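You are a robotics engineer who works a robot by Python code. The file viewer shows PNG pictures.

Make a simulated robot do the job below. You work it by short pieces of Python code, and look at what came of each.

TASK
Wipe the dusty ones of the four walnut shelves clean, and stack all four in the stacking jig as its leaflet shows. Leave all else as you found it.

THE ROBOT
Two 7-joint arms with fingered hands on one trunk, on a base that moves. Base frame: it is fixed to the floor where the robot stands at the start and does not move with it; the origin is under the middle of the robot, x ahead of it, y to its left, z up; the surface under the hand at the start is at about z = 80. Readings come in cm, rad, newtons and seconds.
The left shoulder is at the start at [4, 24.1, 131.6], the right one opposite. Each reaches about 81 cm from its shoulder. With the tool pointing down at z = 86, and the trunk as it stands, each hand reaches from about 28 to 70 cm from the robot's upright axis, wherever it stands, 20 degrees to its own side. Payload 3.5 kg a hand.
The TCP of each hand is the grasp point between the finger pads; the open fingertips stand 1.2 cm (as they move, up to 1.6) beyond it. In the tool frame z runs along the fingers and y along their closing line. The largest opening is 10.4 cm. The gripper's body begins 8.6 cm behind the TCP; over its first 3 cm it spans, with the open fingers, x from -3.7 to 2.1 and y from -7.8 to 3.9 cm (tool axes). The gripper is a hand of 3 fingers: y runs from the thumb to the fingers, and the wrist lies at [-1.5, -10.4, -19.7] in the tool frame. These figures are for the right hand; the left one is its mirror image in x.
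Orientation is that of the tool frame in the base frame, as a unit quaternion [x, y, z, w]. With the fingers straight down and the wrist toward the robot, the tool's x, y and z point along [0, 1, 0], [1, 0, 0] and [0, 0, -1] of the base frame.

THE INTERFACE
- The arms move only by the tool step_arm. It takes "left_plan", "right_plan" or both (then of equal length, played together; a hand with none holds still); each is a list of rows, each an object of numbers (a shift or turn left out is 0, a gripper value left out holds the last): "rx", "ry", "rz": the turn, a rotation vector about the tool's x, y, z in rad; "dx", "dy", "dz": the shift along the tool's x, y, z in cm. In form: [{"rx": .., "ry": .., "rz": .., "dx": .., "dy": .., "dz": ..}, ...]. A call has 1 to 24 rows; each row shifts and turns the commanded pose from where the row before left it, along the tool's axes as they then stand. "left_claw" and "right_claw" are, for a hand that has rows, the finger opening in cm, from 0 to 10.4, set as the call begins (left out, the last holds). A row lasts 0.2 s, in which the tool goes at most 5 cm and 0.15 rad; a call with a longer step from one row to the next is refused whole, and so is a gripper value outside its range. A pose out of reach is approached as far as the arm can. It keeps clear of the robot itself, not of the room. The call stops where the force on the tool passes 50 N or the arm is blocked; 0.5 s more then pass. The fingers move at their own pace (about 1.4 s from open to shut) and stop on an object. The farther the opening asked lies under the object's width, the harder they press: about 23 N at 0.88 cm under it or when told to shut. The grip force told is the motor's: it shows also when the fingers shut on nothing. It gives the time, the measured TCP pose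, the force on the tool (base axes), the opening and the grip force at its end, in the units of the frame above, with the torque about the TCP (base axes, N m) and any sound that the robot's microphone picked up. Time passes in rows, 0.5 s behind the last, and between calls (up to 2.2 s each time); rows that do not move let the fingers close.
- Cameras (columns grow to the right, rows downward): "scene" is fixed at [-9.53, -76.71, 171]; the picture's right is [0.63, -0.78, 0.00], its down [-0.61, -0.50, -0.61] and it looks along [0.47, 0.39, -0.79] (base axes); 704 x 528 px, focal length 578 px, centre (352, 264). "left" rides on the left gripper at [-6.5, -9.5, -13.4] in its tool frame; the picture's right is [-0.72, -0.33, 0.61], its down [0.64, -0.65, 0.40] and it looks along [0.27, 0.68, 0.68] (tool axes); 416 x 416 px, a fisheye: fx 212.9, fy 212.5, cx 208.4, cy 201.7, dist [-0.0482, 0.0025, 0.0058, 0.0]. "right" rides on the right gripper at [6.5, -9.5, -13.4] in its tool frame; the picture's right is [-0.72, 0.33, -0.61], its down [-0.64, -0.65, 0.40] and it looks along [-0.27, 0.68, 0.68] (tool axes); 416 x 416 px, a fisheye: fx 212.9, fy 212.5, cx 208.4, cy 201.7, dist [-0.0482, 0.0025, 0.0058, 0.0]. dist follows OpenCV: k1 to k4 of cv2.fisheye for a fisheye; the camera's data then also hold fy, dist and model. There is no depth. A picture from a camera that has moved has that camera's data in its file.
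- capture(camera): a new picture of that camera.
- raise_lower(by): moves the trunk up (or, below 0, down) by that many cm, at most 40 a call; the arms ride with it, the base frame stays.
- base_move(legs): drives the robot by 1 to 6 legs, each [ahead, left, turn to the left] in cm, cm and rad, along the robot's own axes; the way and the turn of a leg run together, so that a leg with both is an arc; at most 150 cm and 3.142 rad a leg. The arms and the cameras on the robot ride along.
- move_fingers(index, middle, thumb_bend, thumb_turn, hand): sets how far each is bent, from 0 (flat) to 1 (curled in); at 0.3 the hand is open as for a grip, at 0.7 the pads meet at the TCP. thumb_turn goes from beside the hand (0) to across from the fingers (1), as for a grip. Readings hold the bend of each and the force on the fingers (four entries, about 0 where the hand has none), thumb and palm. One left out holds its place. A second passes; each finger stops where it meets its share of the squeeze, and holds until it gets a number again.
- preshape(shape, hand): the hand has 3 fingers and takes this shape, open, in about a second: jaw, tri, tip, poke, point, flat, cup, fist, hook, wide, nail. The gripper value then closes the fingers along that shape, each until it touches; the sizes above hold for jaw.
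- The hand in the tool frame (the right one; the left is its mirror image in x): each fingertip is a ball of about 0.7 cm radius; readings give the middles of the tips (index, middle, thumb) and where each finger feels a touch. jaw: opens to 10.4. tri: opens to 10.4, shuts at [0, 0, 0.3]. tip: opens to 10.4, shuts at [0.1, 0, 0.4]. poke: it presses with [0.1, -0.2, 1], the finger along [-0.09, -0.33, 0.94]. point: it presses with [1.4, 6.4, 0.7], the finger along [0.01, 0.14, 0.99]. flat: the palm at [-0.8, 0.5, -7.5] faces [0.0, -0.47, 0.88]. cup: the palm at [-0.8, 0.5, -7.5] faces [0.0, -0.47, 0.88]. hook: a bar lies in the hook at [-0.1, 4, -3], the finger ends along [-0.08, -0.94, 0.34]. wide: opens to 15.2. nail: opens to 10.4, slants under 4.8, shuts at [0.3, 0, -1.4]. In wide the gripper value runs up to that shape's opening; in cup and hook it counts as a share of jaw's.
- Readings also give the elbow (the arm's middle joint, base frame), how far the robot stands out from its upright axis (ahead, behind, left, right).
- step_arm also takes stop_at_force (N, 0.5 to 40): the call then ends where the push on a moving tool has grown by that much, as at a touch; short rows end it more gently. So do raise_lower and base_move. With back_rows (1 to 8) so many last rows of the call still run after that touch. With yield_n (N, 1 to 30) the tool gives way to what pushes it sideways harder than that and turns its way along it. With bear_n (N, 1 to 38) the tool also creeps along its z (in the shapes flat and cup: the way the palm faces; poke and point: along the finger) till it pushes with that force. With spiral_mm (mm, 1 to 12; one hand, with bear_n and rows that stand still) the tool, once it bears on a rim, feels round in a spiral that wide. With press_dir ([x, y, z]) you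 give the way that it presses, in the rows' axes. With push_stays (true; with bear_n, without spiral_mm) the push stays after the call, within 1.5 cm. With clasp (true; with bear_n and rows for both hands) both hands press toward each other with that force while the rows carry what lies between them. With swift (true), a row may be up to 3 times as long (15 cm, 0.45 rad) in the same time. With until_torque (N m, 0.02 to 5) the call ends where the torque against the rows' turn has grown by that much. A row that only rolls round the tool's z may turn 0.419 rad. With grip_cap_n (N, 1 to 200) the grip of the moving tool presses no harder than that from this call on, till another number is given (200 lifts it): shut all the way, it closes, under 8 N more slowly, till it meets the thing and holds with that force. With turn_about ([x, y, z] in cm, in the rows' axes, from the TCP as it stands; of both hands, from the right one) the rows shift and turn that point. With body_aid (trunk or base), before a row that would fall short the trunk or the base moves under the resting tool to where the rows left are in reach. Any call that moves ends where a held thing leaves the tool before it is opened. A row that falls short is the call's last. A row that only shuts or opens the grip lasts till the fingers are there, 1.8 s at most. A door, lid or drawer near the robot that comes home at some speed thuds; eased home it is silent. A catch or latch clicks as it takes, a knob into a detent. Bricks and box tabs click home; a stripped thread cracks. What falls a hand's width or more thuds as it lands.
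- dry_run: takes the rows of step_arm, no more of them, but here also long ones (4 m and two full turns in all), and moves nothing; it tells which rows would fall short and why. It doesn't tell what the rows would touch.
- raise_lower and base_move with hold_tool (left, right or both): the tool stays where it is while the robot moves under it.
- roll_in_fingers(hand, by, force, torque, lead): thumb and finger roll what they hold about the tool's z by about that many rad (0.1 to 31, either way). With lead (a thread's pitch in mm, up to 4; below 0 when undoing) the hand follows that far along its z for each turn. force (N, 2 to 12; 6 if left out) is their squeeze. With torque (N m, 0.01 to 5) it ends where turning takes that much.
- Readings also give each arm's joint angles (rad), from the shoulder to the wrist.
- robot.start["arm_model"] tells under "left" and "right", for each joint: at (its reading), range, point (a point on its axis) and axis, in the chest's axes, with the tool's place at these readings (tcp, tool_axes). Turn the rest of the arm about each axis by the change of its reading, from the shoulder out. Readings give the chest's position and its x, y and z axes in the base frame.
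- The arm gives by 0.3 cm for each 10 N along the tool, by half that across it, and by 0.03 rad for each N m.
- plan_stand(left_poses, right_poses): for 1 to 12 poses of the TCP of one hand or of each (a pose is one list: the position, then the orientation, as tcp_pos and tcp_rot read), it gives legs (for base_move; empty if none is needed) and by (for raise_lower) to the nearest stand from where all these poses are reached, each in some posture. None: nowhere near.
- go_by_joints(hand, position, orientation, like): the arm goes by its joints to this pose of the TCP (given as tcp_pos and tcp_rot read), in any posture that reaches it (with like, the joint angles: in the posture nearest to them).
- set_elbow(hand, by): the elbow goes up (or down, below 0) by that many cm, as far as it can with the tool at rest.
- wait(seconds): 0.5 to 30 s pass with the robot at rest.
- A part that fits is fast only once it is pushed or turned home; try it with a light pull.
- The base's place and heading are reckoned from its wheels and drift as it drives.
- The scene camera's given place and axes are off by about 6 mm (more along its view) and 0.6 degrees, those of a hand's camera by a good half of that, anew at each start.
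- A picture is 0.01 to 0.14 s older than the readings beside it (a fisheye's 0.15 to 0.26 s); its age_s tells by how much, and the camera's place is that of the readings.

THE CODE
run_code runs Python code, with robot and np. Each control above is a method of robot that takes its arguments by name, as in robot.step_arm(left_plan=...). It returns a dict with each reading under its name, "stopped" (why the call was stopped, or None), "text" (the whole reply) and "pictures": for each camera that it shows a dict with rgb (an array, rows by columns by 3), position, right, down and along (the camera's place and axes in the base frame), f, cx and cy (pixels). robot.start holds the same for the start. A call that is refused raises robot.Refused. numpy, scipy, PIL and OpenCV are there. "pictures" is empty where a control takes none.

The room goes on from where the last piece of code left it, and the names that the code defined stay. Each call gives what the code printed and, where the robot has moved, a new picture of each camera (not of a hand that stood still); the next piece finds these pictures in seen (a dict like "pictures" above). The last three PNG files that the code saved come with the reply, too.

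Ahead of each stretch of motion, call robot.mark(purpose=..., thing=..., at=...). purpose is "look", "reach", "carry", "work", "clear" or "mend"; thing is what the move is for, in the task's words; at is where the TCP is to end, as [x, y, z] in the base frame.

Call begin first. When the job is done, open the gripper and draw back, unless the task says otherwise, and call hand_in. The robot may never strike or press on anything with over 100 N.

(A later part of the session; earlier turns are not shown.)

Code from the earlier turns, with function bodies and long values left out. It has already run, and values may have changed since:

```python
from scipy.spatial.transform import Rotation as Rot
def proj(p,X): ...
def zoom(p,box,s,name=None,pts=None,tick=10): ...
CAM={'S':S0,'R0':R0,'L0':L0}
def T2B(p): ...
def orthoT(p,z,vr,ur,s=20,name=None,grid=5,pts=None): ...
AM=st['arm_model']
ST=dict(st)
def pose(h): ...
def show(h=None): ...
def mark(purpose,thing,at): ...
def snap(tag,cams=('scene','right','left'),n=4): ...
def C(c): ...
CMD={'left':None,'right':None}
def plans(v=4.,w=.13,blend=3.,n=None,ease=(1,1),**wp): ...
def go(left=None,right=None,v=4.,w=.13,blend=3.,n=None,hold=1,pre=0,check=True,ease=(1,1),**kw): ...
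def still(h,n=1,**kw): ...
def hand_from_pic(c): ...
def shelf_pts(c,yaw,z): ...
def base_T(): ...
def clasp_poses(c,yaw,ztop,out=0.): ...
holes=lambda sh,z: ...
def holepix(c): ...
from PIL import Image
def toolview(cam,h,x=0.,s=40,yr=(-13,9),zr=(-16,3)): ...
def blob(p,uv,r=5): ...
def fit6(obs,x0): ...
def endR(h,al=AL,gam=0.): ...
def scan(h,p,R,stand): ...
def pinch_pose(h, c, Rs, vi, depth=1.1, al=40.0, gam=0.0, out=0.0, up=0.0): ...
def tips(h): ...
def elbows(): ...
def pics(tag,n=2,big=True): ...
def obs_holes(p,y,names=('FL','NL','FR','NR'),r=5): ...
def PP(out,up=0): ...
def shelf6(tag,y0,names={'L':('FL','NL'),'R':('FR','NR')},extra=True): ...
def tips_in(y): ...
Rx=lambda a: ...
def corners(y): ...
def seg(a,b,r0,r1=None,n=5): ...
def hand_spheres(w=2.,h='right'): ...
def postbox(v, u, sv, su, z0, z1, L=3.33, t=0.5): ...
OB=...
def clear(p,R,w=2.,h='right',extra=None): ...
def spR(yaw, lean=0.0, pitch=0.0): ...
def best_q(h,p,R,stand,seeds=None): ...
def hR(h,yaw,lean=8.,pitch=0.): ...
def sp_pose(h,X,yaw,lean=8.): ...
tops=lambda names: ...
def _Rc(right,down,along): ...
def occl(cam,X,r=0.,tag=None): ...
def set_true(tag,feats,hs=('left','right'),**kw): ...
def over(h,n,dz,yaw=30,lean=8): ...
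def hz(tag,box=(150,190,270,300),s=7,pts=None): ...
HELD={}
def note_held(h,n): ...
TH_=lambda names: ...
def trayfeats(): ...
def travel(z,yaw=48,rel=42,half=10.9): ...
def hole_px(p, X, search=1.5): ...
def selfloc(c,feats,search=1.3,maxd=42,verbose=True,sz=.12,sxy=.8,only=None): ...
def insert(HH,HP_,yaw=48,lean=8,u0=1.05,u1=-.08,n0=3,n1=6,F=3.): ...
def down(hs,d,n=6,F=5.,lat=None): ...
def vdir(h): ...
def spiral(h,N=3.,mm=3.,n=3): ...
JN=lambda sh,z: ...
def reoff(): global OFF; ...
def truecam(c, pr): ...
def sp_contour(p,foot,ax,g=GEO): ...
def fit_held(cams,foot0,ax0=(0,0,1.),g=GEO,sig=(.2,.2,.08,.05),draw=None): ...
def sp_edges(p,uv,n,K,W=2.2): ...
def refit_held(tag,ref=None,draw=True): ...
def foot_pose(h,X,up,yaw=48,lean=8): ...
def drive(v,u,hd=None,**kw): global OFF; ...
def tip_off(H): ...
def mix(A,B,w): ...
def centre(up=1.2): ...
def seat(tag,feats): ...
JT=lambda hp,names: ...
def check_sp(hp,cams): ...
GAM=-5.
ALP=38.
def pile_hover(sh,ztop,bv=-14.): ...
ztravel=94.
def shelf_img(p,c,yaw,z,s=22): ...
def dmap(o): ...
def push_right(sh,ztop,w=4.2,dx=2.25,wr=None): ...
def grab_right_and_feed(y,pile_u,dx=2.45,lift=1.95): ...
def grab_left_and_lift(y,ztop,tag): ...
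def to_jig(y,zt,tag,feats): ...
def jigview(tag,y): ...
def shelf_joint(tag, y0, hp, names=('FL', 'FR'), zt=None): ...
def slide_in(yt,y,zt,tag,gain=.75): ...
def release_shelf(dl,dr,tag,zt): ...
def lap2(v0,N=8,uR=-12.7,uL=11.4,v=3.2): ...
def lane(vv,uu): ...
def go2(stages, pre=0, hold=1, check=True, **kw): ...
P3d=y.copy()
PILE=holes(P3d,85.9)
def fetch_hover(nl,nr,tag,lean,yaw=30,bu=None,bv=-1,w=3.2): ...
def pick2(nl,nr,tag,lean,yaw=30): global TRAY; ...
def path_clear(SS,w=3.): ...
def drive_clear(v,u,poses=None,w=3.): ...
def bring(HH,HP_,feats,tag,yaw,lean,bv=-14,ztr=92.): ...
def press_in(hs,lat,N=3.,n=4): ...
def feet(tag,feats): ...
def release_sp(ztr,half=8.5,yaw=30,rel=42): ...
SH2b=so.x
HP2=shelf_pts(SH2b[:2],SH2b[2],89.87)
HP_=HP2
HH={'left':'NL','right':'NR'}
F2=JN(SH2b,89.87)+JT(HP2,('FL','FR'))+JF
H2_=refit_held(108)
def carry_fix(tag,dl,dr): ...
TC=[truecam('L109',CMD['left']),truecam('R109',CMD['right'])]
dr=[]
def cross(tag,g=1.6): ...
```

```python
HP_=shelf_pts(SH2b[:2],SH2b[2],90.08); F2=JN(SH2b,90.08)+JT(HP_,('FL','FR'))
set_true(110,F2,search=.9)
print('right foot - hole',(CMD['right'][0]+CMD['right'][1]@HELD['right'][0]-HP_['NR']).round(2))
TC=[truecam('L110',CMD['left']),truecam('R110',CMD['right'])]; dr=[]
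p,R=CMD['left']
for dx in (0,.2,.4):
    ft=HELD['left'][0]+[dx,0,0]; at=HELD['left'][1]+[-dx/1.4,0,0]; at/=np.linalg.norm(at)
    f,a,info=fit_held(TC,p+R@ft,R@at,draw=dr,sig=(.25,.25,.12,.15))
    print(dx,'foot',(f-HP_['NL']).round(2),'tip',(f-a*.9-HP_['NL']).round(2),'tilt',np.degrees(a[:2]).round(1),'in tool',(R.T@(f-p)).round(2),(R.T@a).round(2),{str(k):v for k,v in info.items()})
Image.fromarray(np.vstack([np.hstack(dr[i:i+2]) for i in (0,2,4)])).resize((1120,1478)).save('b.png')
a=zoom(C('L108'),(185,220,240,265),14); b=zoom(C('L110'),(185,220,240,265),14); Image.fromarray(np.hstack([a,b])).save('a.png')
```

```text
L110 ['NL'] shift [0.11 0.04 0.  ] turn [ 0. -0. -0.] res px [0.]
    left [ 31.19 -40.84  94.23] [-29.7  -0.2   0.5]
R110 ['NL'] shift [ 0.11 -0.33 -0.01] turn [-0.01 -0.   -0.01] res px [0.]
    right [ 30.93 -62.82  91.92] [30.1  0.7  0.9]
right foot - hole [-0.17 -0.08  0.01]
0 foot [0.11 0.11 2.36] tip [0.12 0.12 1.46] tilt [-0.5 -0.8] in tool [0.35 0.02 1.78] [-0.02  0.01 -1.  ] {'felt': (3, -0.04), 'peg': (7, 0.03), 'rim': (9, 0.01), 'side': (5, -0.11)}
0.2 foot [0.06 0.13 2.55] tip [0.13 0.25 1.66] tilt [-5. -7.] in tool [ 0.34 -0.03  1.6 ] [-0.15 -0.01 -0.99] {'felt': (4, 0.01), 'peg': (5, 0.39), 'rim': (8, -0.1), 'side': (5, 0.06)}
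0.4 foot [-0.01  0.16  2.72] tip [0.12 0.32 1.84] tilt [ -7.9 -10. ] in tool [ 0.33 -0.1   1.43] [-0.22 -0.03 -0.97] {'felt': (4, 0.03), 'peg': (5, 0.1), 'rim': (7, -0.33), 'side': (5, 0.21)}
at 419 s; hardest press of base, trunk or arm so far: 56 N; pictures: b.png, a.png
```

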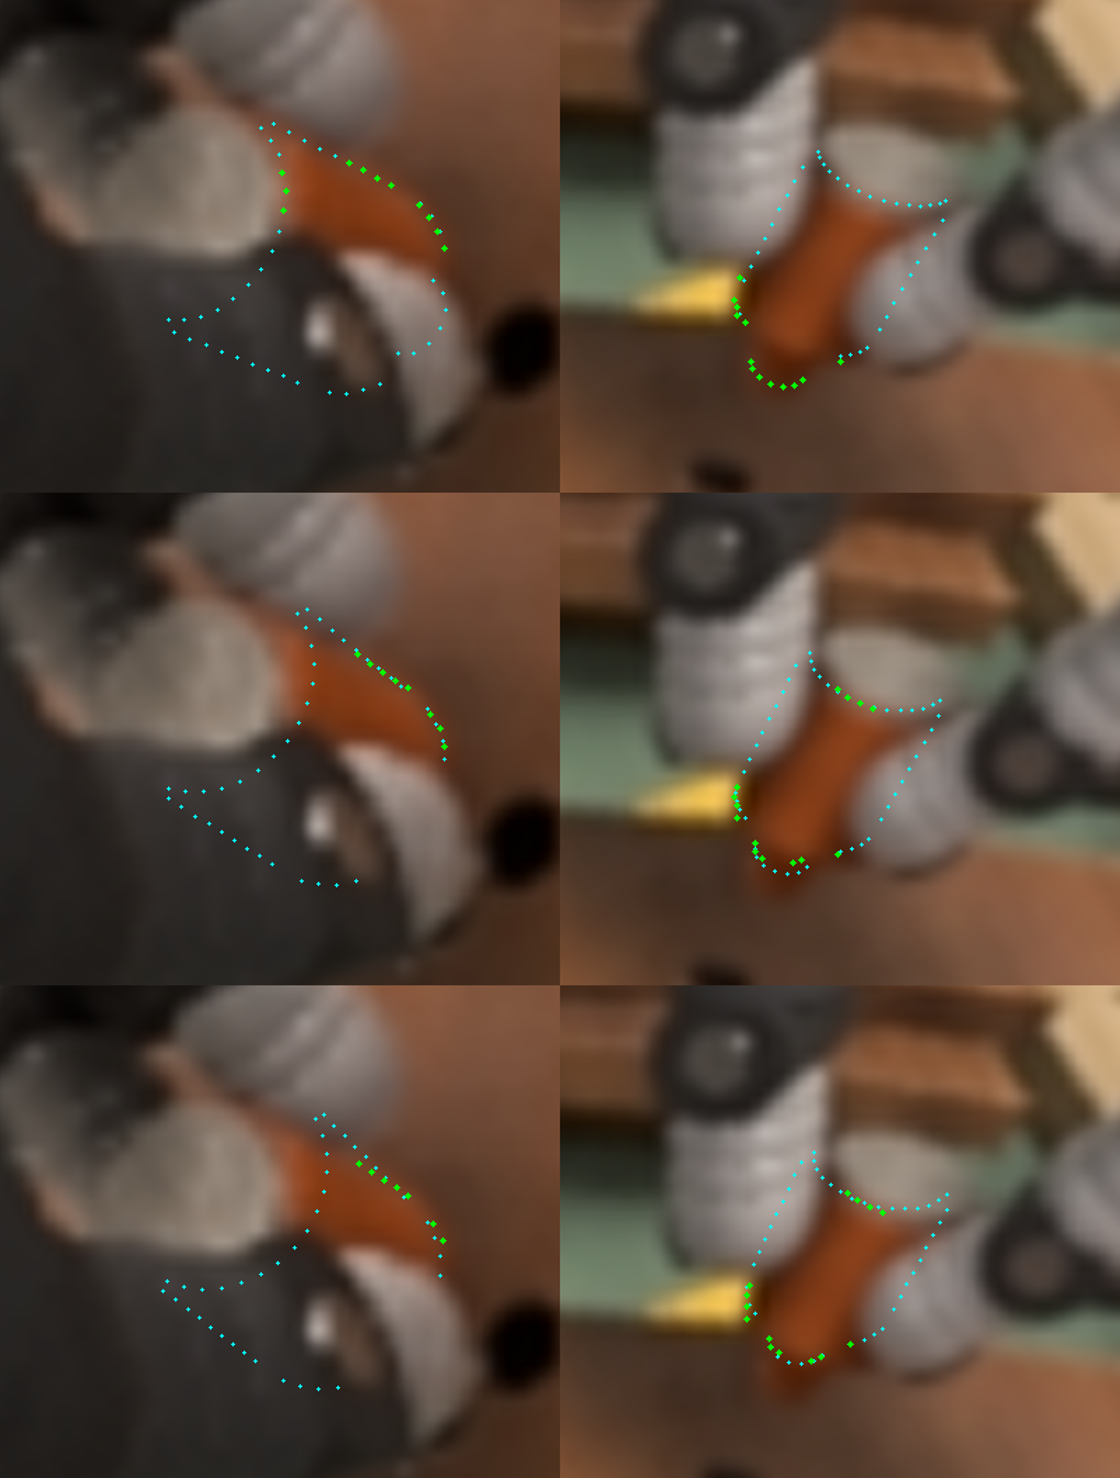

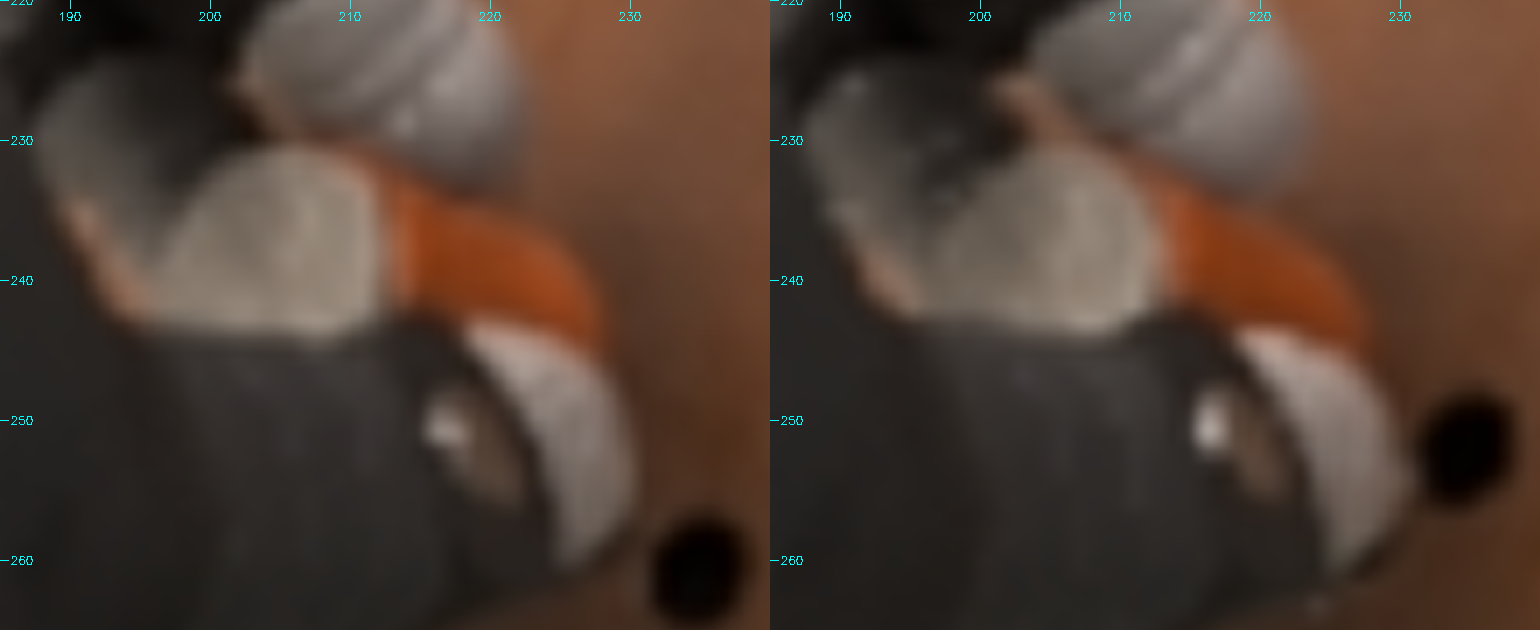

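```python
HELD['left']=(np.array([.385,.01,1.76]),np.array([0,0,-1.]))
print((CMD['left'][0]+CMD['left'][1]@HELD['left'][0]-HP_['NL']).round(2))
mark('carry','spacers',foot_pose('left',HP_['NL'],0,30,0)[0])
insert({'left':'NL'},HP_,u0=1.2,n0=3,F=3.5); show(); snap(111,n=6); hz(111)
```

```text
[0.12 0.15 2.39]
left [ 31.16 -41.12  91.78] ypr [-29.8  -0.1   0.6] F [-1.2  0.8  0.6] Tq [-0.01, -0.01, -0.02] open 1.05 grip 9.4 ff [3.3, 5.3, 0.0, 0.0, 8.7, 0.0]
    q [0.923, 0.695, -1.091, 1.991, 0.663, -1.203, 0.646] elbow [  8.4 -10.5 108. ]
right [ 30.83 -62.53  91.89] ypr [30.   0.6  0.8] F [ 0.8 -0.4  1.6] Tq [-0.03, 0.02, -0.02] open 1.36 grip 9.8 ff [6.1, 3.4, 0.0, 0.0, 8.7, 0.1]
    q [0.806, 0.613, -0.929, 1.972, 0.646, -1.265, 0.508] elbow [  6.4 -91.7 105.3]
    stopped: None t 421.6 ['left_touch: [[-0.3, 0.45, 0.39], [1.05, 0.68, 0.4], [0.08, -1.0, 0.34]]', 'right_touch: [[0.49, 0.95, 0.32], [-0.78, 0.8, 0.37], [-0.12, -0.9, 0.29]]']
at 422 s; hardest press of base, trunk or arm so far: 56 N; pictures: scene, left, a.png
```

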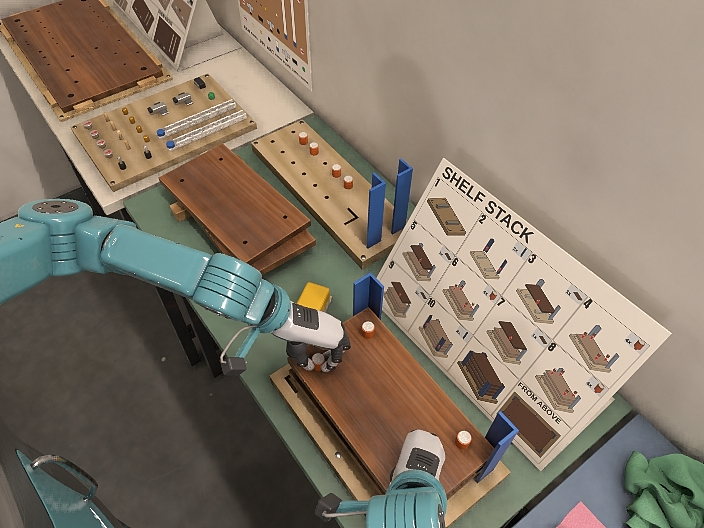

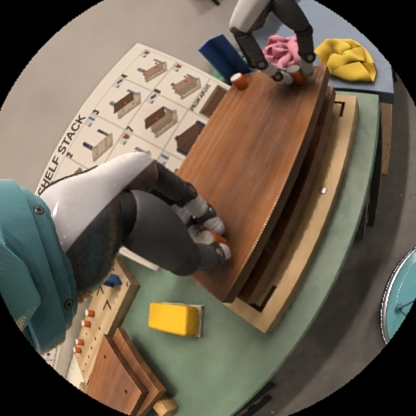

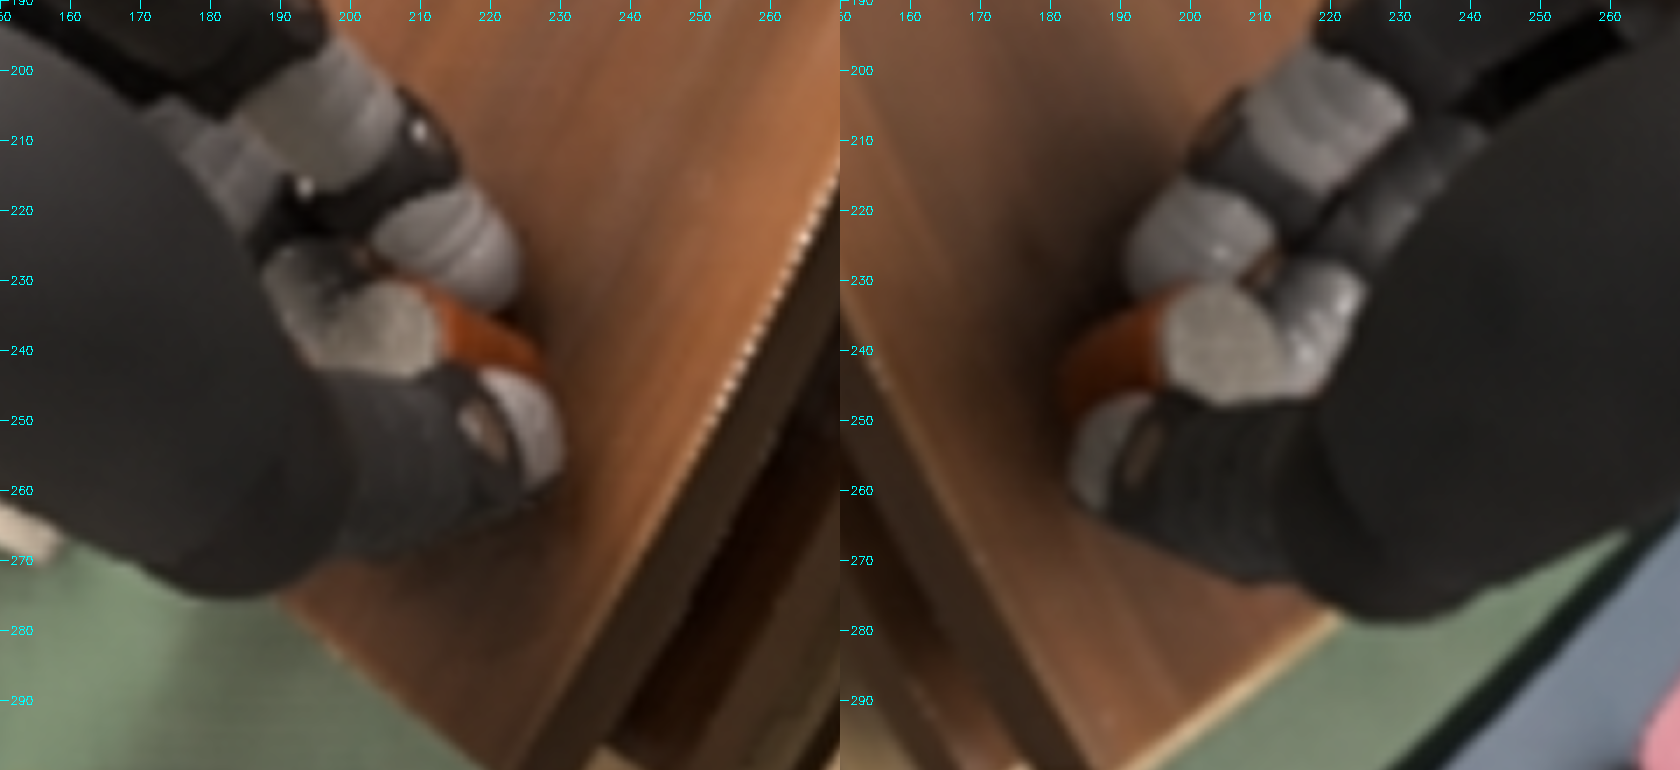

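```python
mark('work','spacers',pose('right')[0])
still('both',2,bear_n=4); show()
print(AM.keys() if isinstance(AM,dict) else type(AM)); print([np.round(j['range'],2).tolist() for j in robot.start['arm_model']['left']['joints']] if 'joints' in robot.start['arm_model']['left'] else robot.start['arm_model']['left'].keys())
print(ST['trunk travel left (down, up)'], ztravel)
I3=np.eye(3)
for dz in (-4,0,4,8):
    o=[]
    for c,bu in (([39.4,-.8,85.9],-.8),([30.7,-.8,97],-.8),([36,-51.7,93.8],-51.7),([39.6,-.8,84.3],-.8),([30.7,-.8,100.7],-.8),([36,-51.7,97.5],-51.7)):
        b=best_q('left',*pinch_pose('left',np.array(c),I3,.85,1.25,ALP,GAM),(-14,bu,0,dz),seeds=[[0.6,0.43,-0.66,1.72,0.85,-1.67,2.3]]); o.append(None if b is None else (round(float(b[1]),2),b[2].round(0).tolist()))
    print(dz,o)
```

```text
left [ 31.14 -41.13  91.73] ypr [-29.9  -0.2   0.7] F [-0.5  0.4  3.2] Tq [-0.02, -0.03, 0.03] open 1.09 grip 9.8 ff [3.7, 5.9, 0.0, 0.0, 8.9, 0.0]
    q [0.922, 0.696, -1.091, 1.99, 0.66, -1.199, 0.646] elbow [  8.4 -10.5 108. ]
right [ 30.86 -62.54  91.87] ypr [30.   0.7  0.9] F [-0.4  0.5  4.1] Tq [0.02, 0.02, 0.02] open 1.36 grip 10.2 ff [6.3, 3.3, 0.0, 0.1, 9.3, 0.0]
    q [0.805, 0.613, -0.929, 1.969, 0.646, -1.262, 0.504] elbow [  6.4 -91.7 105.3]
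    stopped: None t 422.9 ['left_touch: [[-0.35, 0.54, 0.35], [1.02, 0.73, 0.38], [0.08, -1.05, 0.36]]', 'right_touch: [[0.62, 0.94, 0.29], [-0.78, 0.77, 0.42], [-0.12, -0.93, 0.31]]']
dict_keys(['left', 'right'])
dict_keys(['at', 'range', 'point', 'axis', 'slides', 'tcp', 'tool_axes', 'A', 'P', 'q0', 'lo', 'hi', 'R'])
[-33.6, 41.8] 94.0
-4 [(0.58, [27.0, 32.0, 109.0]), (0.44, [24.0, 41.0, 113.0]), (0.47, [26.0, 38.0, 112.0]), (0.62, [27.0, 31.0, 109.0]), (0.43, [25.0, 42.0, 116.0]), (0.44, [27.0, 39.0, 114.0])]
0 [(0.64, [27.0, 29.0, 112.0]), (0.46, [23.0, 40.0, 114.0]), (0.51, [25.0, 36.0, 114.0]), (0.6, [27.0, 28.0, 112.0]), (0.44, [24.0, 41.0, 117.0]), (0.47, [26.0, 37.0, 116.0])]
4 [(0.52, [27.0, 27.0, 117.0]), (0.49, [22.0, 39.0, 116.0]), (0.56, [24.0, 35.0, 116.0]), (0.16, [29.0, 23.0, 119.0]), (0.46, [23.0, 40.0, 118.0]), (0.51, [25.0, 36.0, 118.0])]
8 [None, (0.54, [21.0, 37.0, 118.0]), (0.61, [24.0, 32.0, 118.0]), None, (0.5, [22.0, 39.0, 120.0]), (0.56, [24.0, 34.0, 120.0])]
at 423 s; hardest press of base, trunk or arm so far: 56 N; pictures: scene
```

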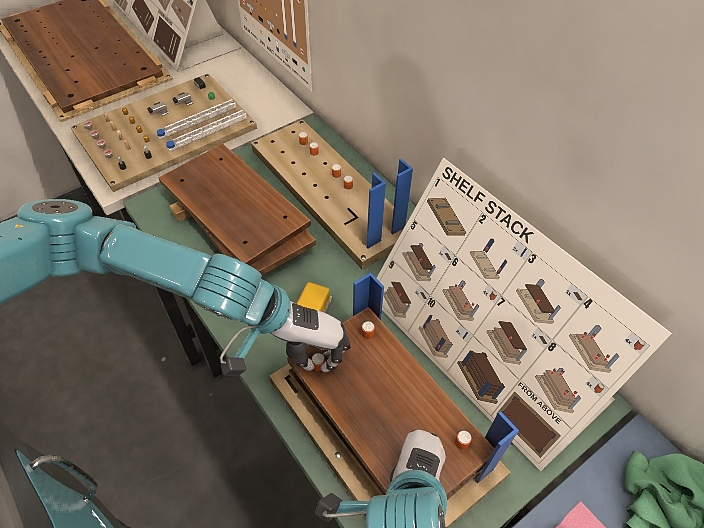

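```python
print(AM['left']['lo'].round(2),AM['left']['hi'].round(2))
for dz in (-8,0):
    for c,bu in (([39.4,-.8,85.9],-.8),([30.7,-.8,97],-.8),([36,-51.7,93.8],-51.7),([39.6,-.8,84.3],-.8),([30.7,-.8,100.7],-.8),([36,-51.7,97.5],-51.7)):
        b=best_q('left',*pinch_pose('left',np.array(c),I3,.85,1.25,ALP,GAM),(-14,bu,0,dz),seeds=[[0.6,0.43,-0.66,1.72,0.85,-1.67,2.3]]); print(dz,c,None if b is None else (round(float(b[1]),2),b[0].round(2),b[2].round(0).tolist()))
for k in ('L76','L78','L79','L80','L81','L82','L83','L84','L85'):
    if k in CAM: s=CAM[k]['state']; print(k,s['left_joint angles'],s['right_joint angles'],s['left_tcp_pos'][2],s['trunk travel left (down, up)'])
```

```text
[-1.15 -0.4  -2.57  0.03 -2.86 -2.01 -3.  ] [2.97 2.57 2.57 2.51 2.86 2.01 3.  ]
-8 [39.4, -0.8, 85.9] (0.52, array([ 0.95,  0.4 , -0.89,  1.13,  1.1 , -1.49,  1.98]), [27.0, 34.0, 107.0])
-8 [30.7, -0.8, 97] (0.43, array([ 1.09,  0.73, -1.06,  1.79,  1.38, -1.58,  2.42]), [25.0, 42.0, 112.0])
-8 [36, -51.7, 93.8] (0.44, array([ 1.06,  0.59, -1.02,  1.48,  1.3 , -1.57,  2.23]), [27.0, 39.0, 111.0])
-8 [39.6, -0.8, 84.3] (0.54, array([ 0.93,  0.37, -0.87,  1.07,  1.07, -1.46,  1.94]), [27.0, 33.0, 106.0])
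-8 [30.7, -0.8, 100.7] (0.43, array([ 1.23,  0.76, -1.13,  1.81,  1.49, -1.58,  2.46]), [26.0, 43.0, 115.0])
-8 [36, -51.7, 97.5] (0.43, array([ 1.18,  0.62, -1.08,  1.52,  1.39, -1.58,  2.28]), [28.0, 40.0, 113.0])
0 [39.4, -0.8, 85.9] (0.64, array([ 0.85,  0.24, -0.74,  0.83,  0.92, -1.36,  1.77]), [27.0, 29.0, 112.0])
0 [30.7, -0.8, 97] (0.46, array([ 0.83,  0.64, -0.92,  1.69,  1.17, -1.55,  2.29]), [23.0, 40.0, 114.0])
0 [36, -51.7, 93.8] (0.51, array([ 0.87,  0.49, -0.9 ,  1.34,  1.11, -1.5 ,  2.09]), [25.0, 36.0, 114.0])
0 [39.6, -0.8, 84.3] (0.6, array([ 0.86,  0.2 , -0.72,  0.72,  0.9 , -1.31,  1.71]), [27.0, 28.0, 112.0])
0 [30.7, -0.8, 100.7] (0.44, array([ 0.94,  0.69, -0.98,  1.74,  1.26, -1.56,  2.35]), [24.0, 41.0, 117.0])
0 [36, -51.7, 97.5] (0.47, array([ 0.95,  0.54, -0.95,  1.42,  1.19, -1.54,  2.16]), [26.0, 37.0, 116.0])
L76 [0.805, 0.241, -0.777, 1.333, 0.548, -1.093, 0.145] [0.806, 0.208, -0.785, 1.321, 0.511, -1.098, 0.178] 87.35 [-35.6, 39.8]
L78 [0.785, 0.26, -0.766, 1.346, 0.546, -1.082, 0.141] [0.805, 0.182, -0.791, 1.302, 0.501, -1.093, 0.18] 86.86 [-35.6, 39.8]
L79 [0.569, 0.517, -0.705, 1.918, 0.579, -1.276, 0.318] [0.651, 0.422, -0.812, 1.894, 0.424, -1.433, 0.349] 90.33 [-35.6, 39.8]
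L80 [0.531, 0.506, -0.723, 1.876, 0.541, -1.213, 0.307] [0.606, 0.414, -0.826, 1.855, 0.379, -1.37, 0.344] 87.94 [-35.6, 39.8]
L81 [0.574, 0.565, -0.661, 2.025, 0.628, -1.356, 0.342] [0.648, 0.459, -0.764, 2.005, 0.463, -1.525, 0.354] 93.33 [-35.6, 39.8]
L82 [0.644, 0.23, -0.361, 1.246, 0.649, -1.695, 1.777] [0.616, 0.262, -0.29, 1.26, 0.642, -1.712, 1.719] 90.79 [-41.6, 33.8]
L83 [0.668, 0.227, -0.525, 1.229, 0.712, -1.604, 1.906] [0.6, 0.23, -0.311, 1.161, 0.611, -1.613, 1.688] 89.54 [-41.6, 33.8]
L84 [0.648, 0.264, -0.499, 1.138, 0.73, -1.529, 1.792] [0.649, 0.222, -0.496, 1.223, 0.665, -1.611, 1.873] 86.67 [-41.6, 33.8]
L85 [0.552, 0.337, -0.518, 1.574, 0.721, -1.773, 2.028] [0.476, 0.332, -0.4, 1.599, 0.752, -1.754, 1.963] 92.15 [-41.6, 33.8]
at 423 s; hardest press of base, trunk or arm so far: 56 N; pictures: none, as the robot has not moved
```

```python
def release_to_shelf(ztr,w=4.2):
    b,_=base_T(); CMD['left']=CMD['right']=None
    TP={h:(np.array([b[0]+45,b[1]+s*16.2,ztr]),endR(h,ALP,GAM)) for h,s in (('left',1),('right',-1))}
    stg=[dict(n=3,ease=(1,0),**{h:[(pose(h)[0]+[0,0,3.2],pose(h)[1])] for h in TP}),dict(ease=(0,1),**{h:[TP[h]] for h in TP})]
    P_,A_=go2(stg,check='only'); assert path_clear(A_,w)>1.5
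    print([round(min((hand_spheres(w,h)[:,:3]@R.T+p)[:,2]-hand_spheres(w,h)[:,3]),1) for p,R in A_['left'] for h in ['left']])
    mark('clear','spacers',TP['right'][0])
    go2(stg,pre=2,hold=0,left_claw=w,right_claw=w); show(); elbows()
release_to_shelf(98.); pics(112,6); check_sp(HP2,['S112'])
a=orthoT(C('S104'),84.3,(26,52),(-22,20),24,pts=[(39.6+a,-.8+b) for a in (8,-8) for b in (15,-15)]); Image.fromarray(a).save('d.png')
```

```text
left min clearance (5.42, 'FL') row 6 [ 30.3 -39.8  95.7]
right min clearance (5.58, 'FR') row 6 [ 30.1 -63.9  95.8]
hand-hand 13.67
[np.float64(91.2), np.float64(92.4), np.float64(93.8), np.float64(93.8), np.float64(93.8), np.float64(93.9), np.float64(93.9), np.float64(93.9), np.float64(93.9), np.float64(93.9), np.float64(93.9), np.float64(94.0), np.float64(94.0), np.float64(94.1), np.float64(94.2), np.float64(94.3), np.float64(94.4), np.float64(94.5), np.float64(94.6), np.float64(94.6)]
left [ 27.89 -35.74  97.79] ypr [ 85.1   0.  -51.7] F [0.2 1.5 0.9] Tq [-0.03, -0.02, 0.01] open 4.16 grip 0.1 ff [0.0, 0.1, 0.0, 0.1, 0.0, 0.1]
    q [0.908, 0.759, -0.745, 1.901, 1.307, -1.756, 2.381] elbow [  7.6  -8.4 109.6]
right [ 27.97 -68.16  97.88] ypr [-84.9   0.1 -52. ] F [ 0.5 -0.6 -0.7] Tq [0.01, 0.0, -0.01] open 4.19 grip 0.1 ff [0.1, 0.0, 0.0, 0.1, 0.0, 0.0]
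    q [0.913, 0.717, -0.733, 1.859, 1.292, -1.777, 2.337] elbow [  6.8 -94.4 109.1]
    stopped: None t 429.2 []
elbows rel. base [array([ 24.,  44., 110.]), array([ 25., -42., 109.])] ['hardest press of base, trunk or arm so far: 56 N']
FL [('S112', [0.06, 0.07], 16)]
NL [('S112', [0.06, 0.07], 17)]
FR [('S112', [0.05, -0.01], 16)]
NR [('S112', [-0.03, 0.06], 21)]
at 429 s; hardest press of base, trunk or arm so far: 56 N; pictures: scene, right, left, s.png, h.png, d.png
```

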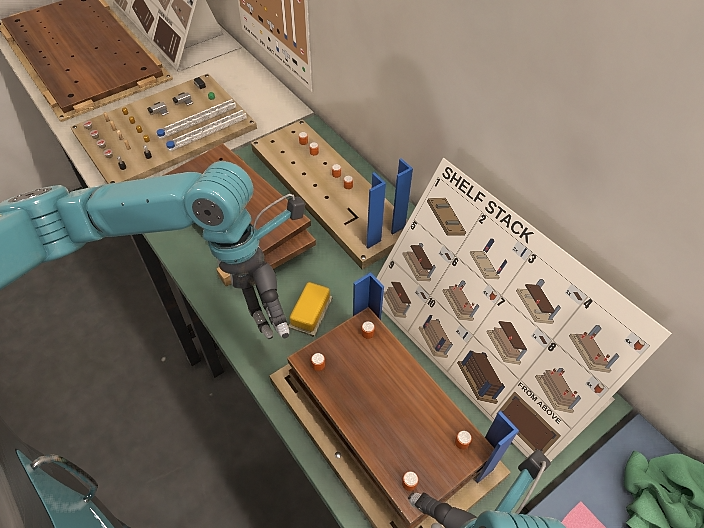

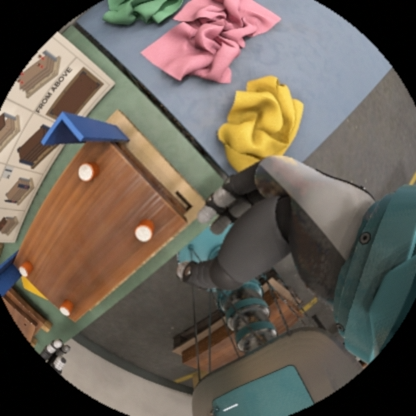

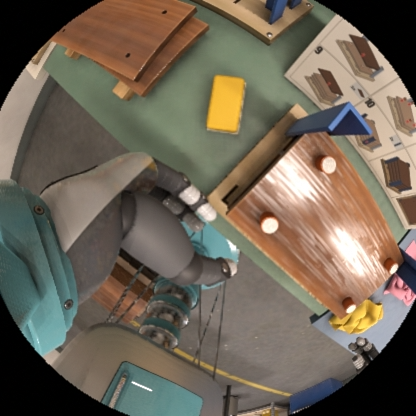

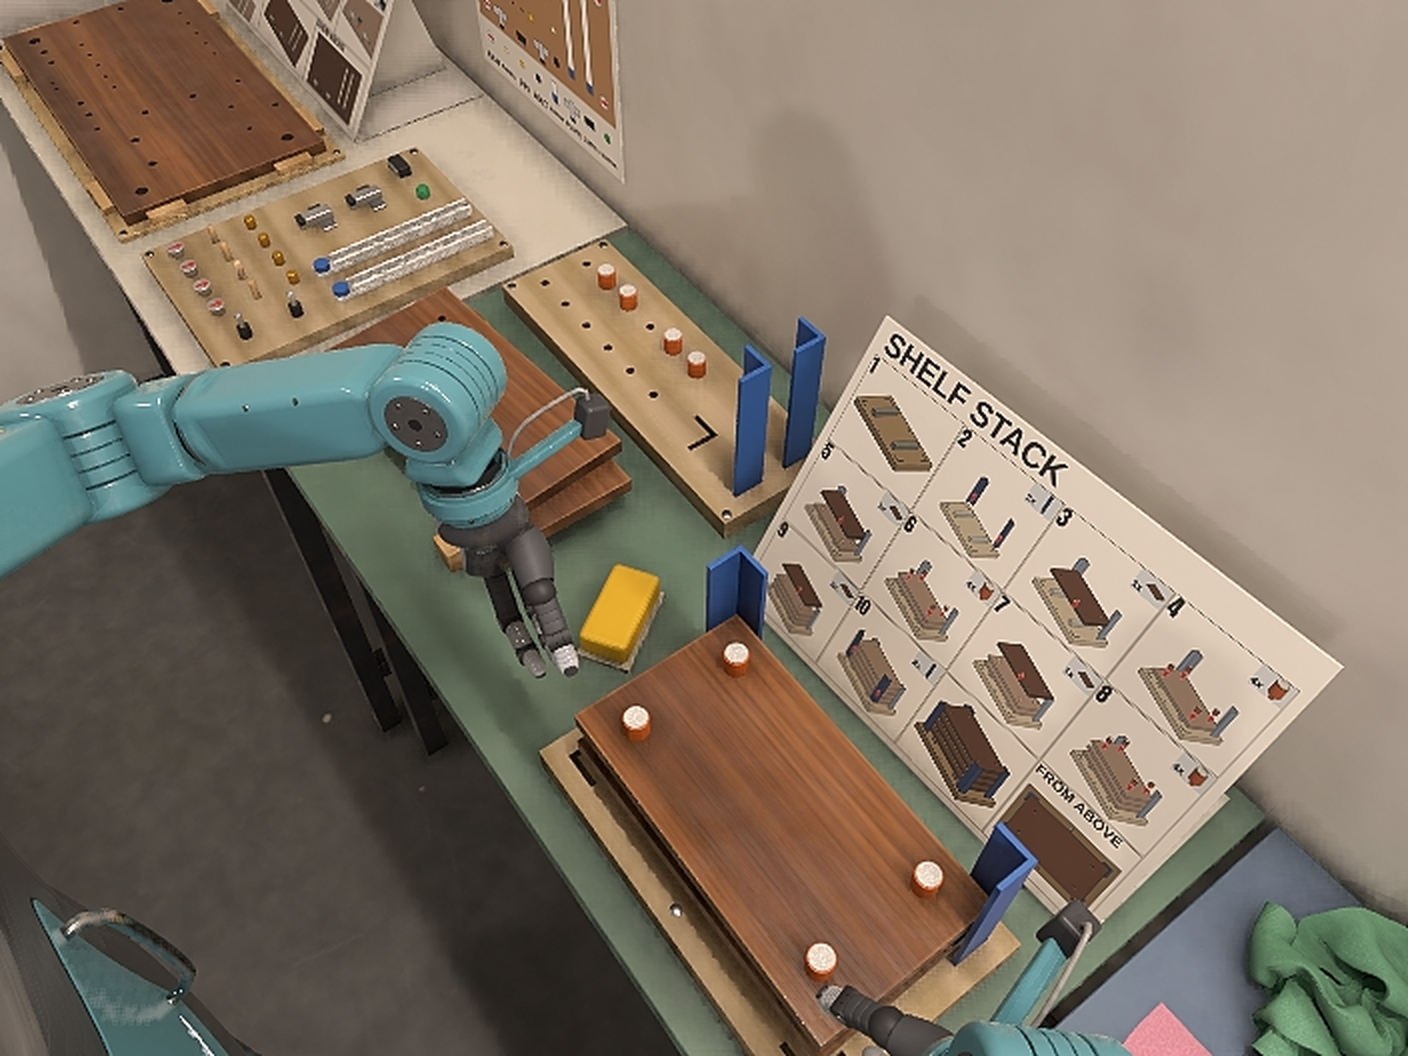

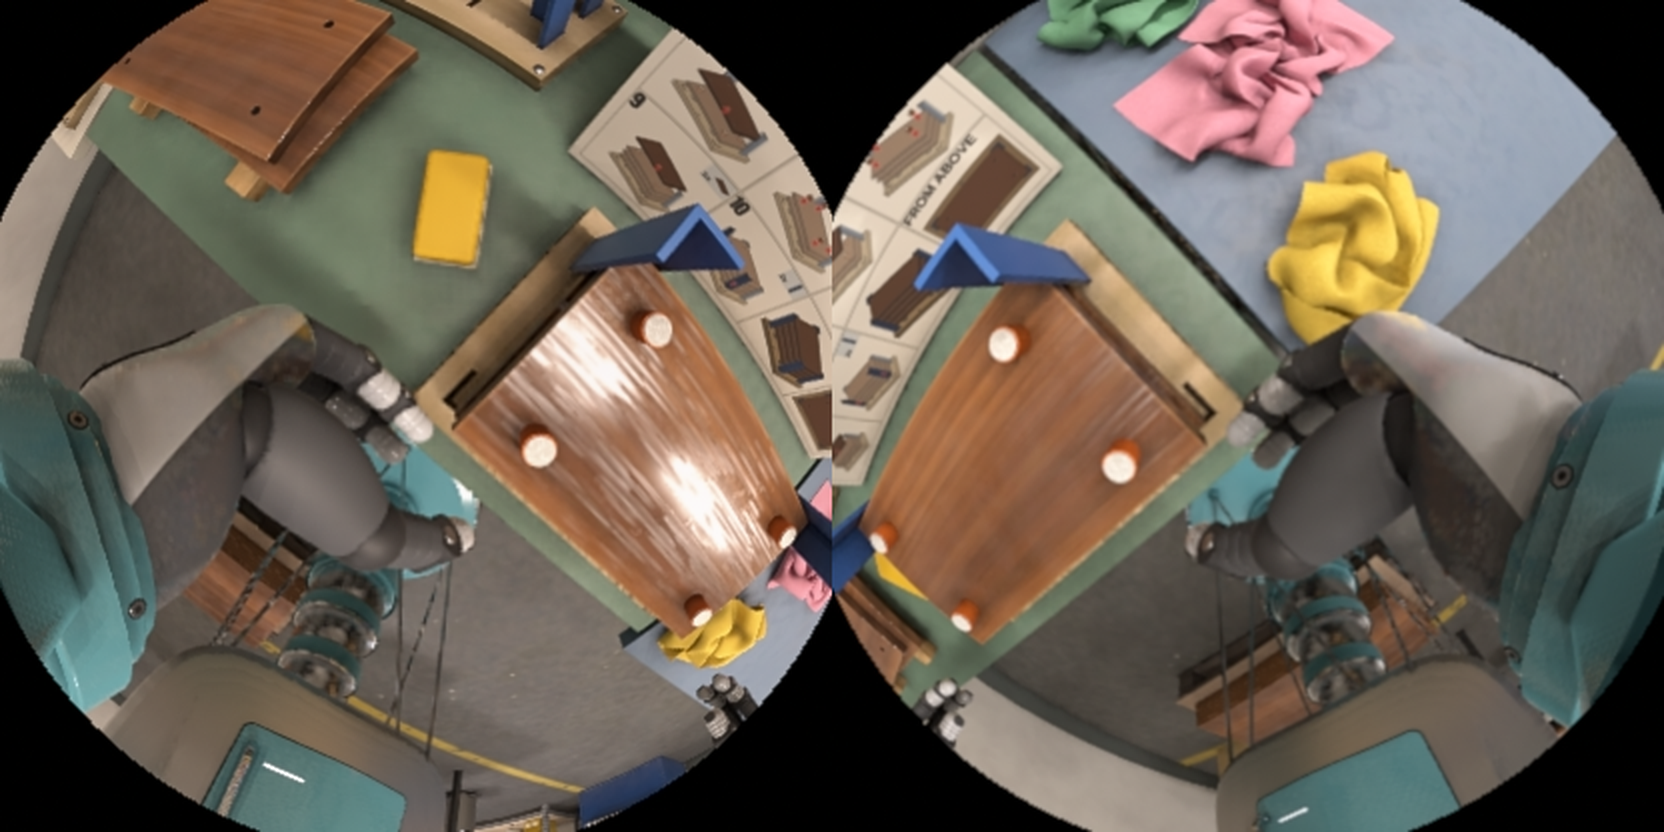

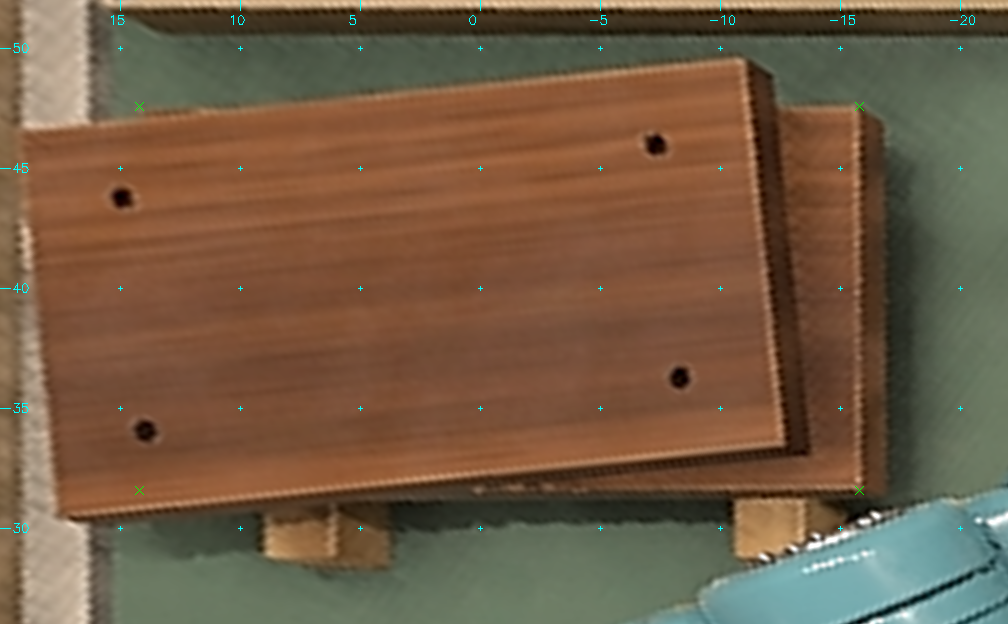

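```python
c3=np.r_[P3d[:2],85.9]; Rs3=Rot.from_euler('z',P3d[2],degrees=True).as_matrix()
FEED=5.2; c3f=c3+Rs3@[0,-FEED,0]
PL=pinch_pose('left',c3,Rs3,.85,1.25,ALP,GAM); PR=pinch_pose('right',c3f+[0,0,-.09],Rs3,.85,1.25,ALP,GAM)
OB['du']=[(np.array([36.5,-30.,80.]),np.array([43,-23.2,83.4])),(np.array([34,-30.,80.]),np.array([37,-25.5,83.4]))]
print(PL[0].round(2),PR[0].round(2),'right end',(c3f+Rs3@[0,-15,0]).round(2),clear(*PR,4.2,'right'))
assert drive_clear(-14,0,None,4.2)>2
mark('reach','shelf',PR[0]); drive(-14,0,0)
HL0=pinch_pose('left',c3,Rs3,.85,1.25,ALP,GAM,out=2.3,up=3.); HR0=(PR[0]+[0,-.3,4.],PR[1])
W={'left':[HL0],'right':[HR0]}; pl,SS=plans(3.2,.13,3,None,(1,1),**W); assert path_clear(SS,4.2)>1.5
go(**W,v=3.2,hold=2); show(); elbows(); pics(113,4); set_true(113,PILE+trayfeats(),search=1.5)
print((CMD['left'][0]-HL0[0]).round(2),(CMD['right'][0]-HR0[0]).round(2))
```

```text
[38.37 14.71 85.31] [ 41.24 -16.3   85.22] right end [ 41.25 -18.34  85.9 ] (0.65, 'du')
left min clearance (11.16, 'lt') row 29 [31.  16.2 97.8]
right min clearance (8.14, 'FL') row 22 [ 30.3 -28.8  97.9]
hand-hand 27.01
base (array([-13.94402186,   1.69227856]), np.float64(0.04792269135080266)) None t 432.4
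left min clearance (3.96, 'lt') row 5 [38.2 17.  88.3]
right min clearance (3.67, 'du') row 5 [ 41.2 -16.6  89.2]
hand-hand 27.1
left [38.06 16.97 88.36] ypr [ 90.4  -0.3 -51.8] F [ 0.   0.3 -0.4] Tq [-0.02, -0.03, -0.03] open 4.16 grip 0.0 ff [0.0, 0.0, 0.0, 0.1, 0.0, 0.0]
    q [0.901, 0.569, -0.834, 1.445, 1.126, -1.552, 2.173] elbow [ 12.4  39.7 107.1]
right [ 41.24 -16.62  89.28] ypr [-79.8   0.  -51.7] F [ 0.7 -0.6  0.8] Tq [0.02, 0.0, 0.0] open 4.19 grip 0.0 ff [0.0, 0.0, 0.1, 0.0, 0.0, 0.0]
    q [1.028, 0.487, -0.836, 1.154, 1.152, -1.59, 1.831] elbow [ 14.9 -35.3 108.8]
    stopped: None t 435.0 []
elbows rel. base [array([ 26.,  39., 107.]), array([ 29., -36., 109.])] ['hardest press of base, trunk or arm so far: 56 N']
L113 ['FL', 'FR', 'NR', 'hN0', 'hN1', 'hN2', 'hN3', 'hN4', 'hF0'] shift [0.15 0.   0.04] turn [-0.07  0.02 -0.41] res px [0.3 0.1 0.2 0.1 0.2 0.1 0.2 0.  0.2]
    left [38.24 16.98 88.51] [ 89.9  -0.2 -51.9]
R113 ['FL', 'NL', 'FR', 'NR', 'F5', 'hN2', 'hN3', 'hN4', 'hN5'] shift [-0.19  0.01  0.05] turn [-0.02 -0.26 -0.11] res px [0.5 0.4 0.8 0.5 0.4 0.  0.  0.2 0.2]
    right [ 41.17 -16.59  89.15] [-79.9   0.4 -51.7]
[ 0.08 -0.02  0.19] [-0.07  0.02 -0.08]
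at 435 s; hardest press of base, trunk or arm so far: 56 N; pictures: scene, right, left, s.png, h.png
```

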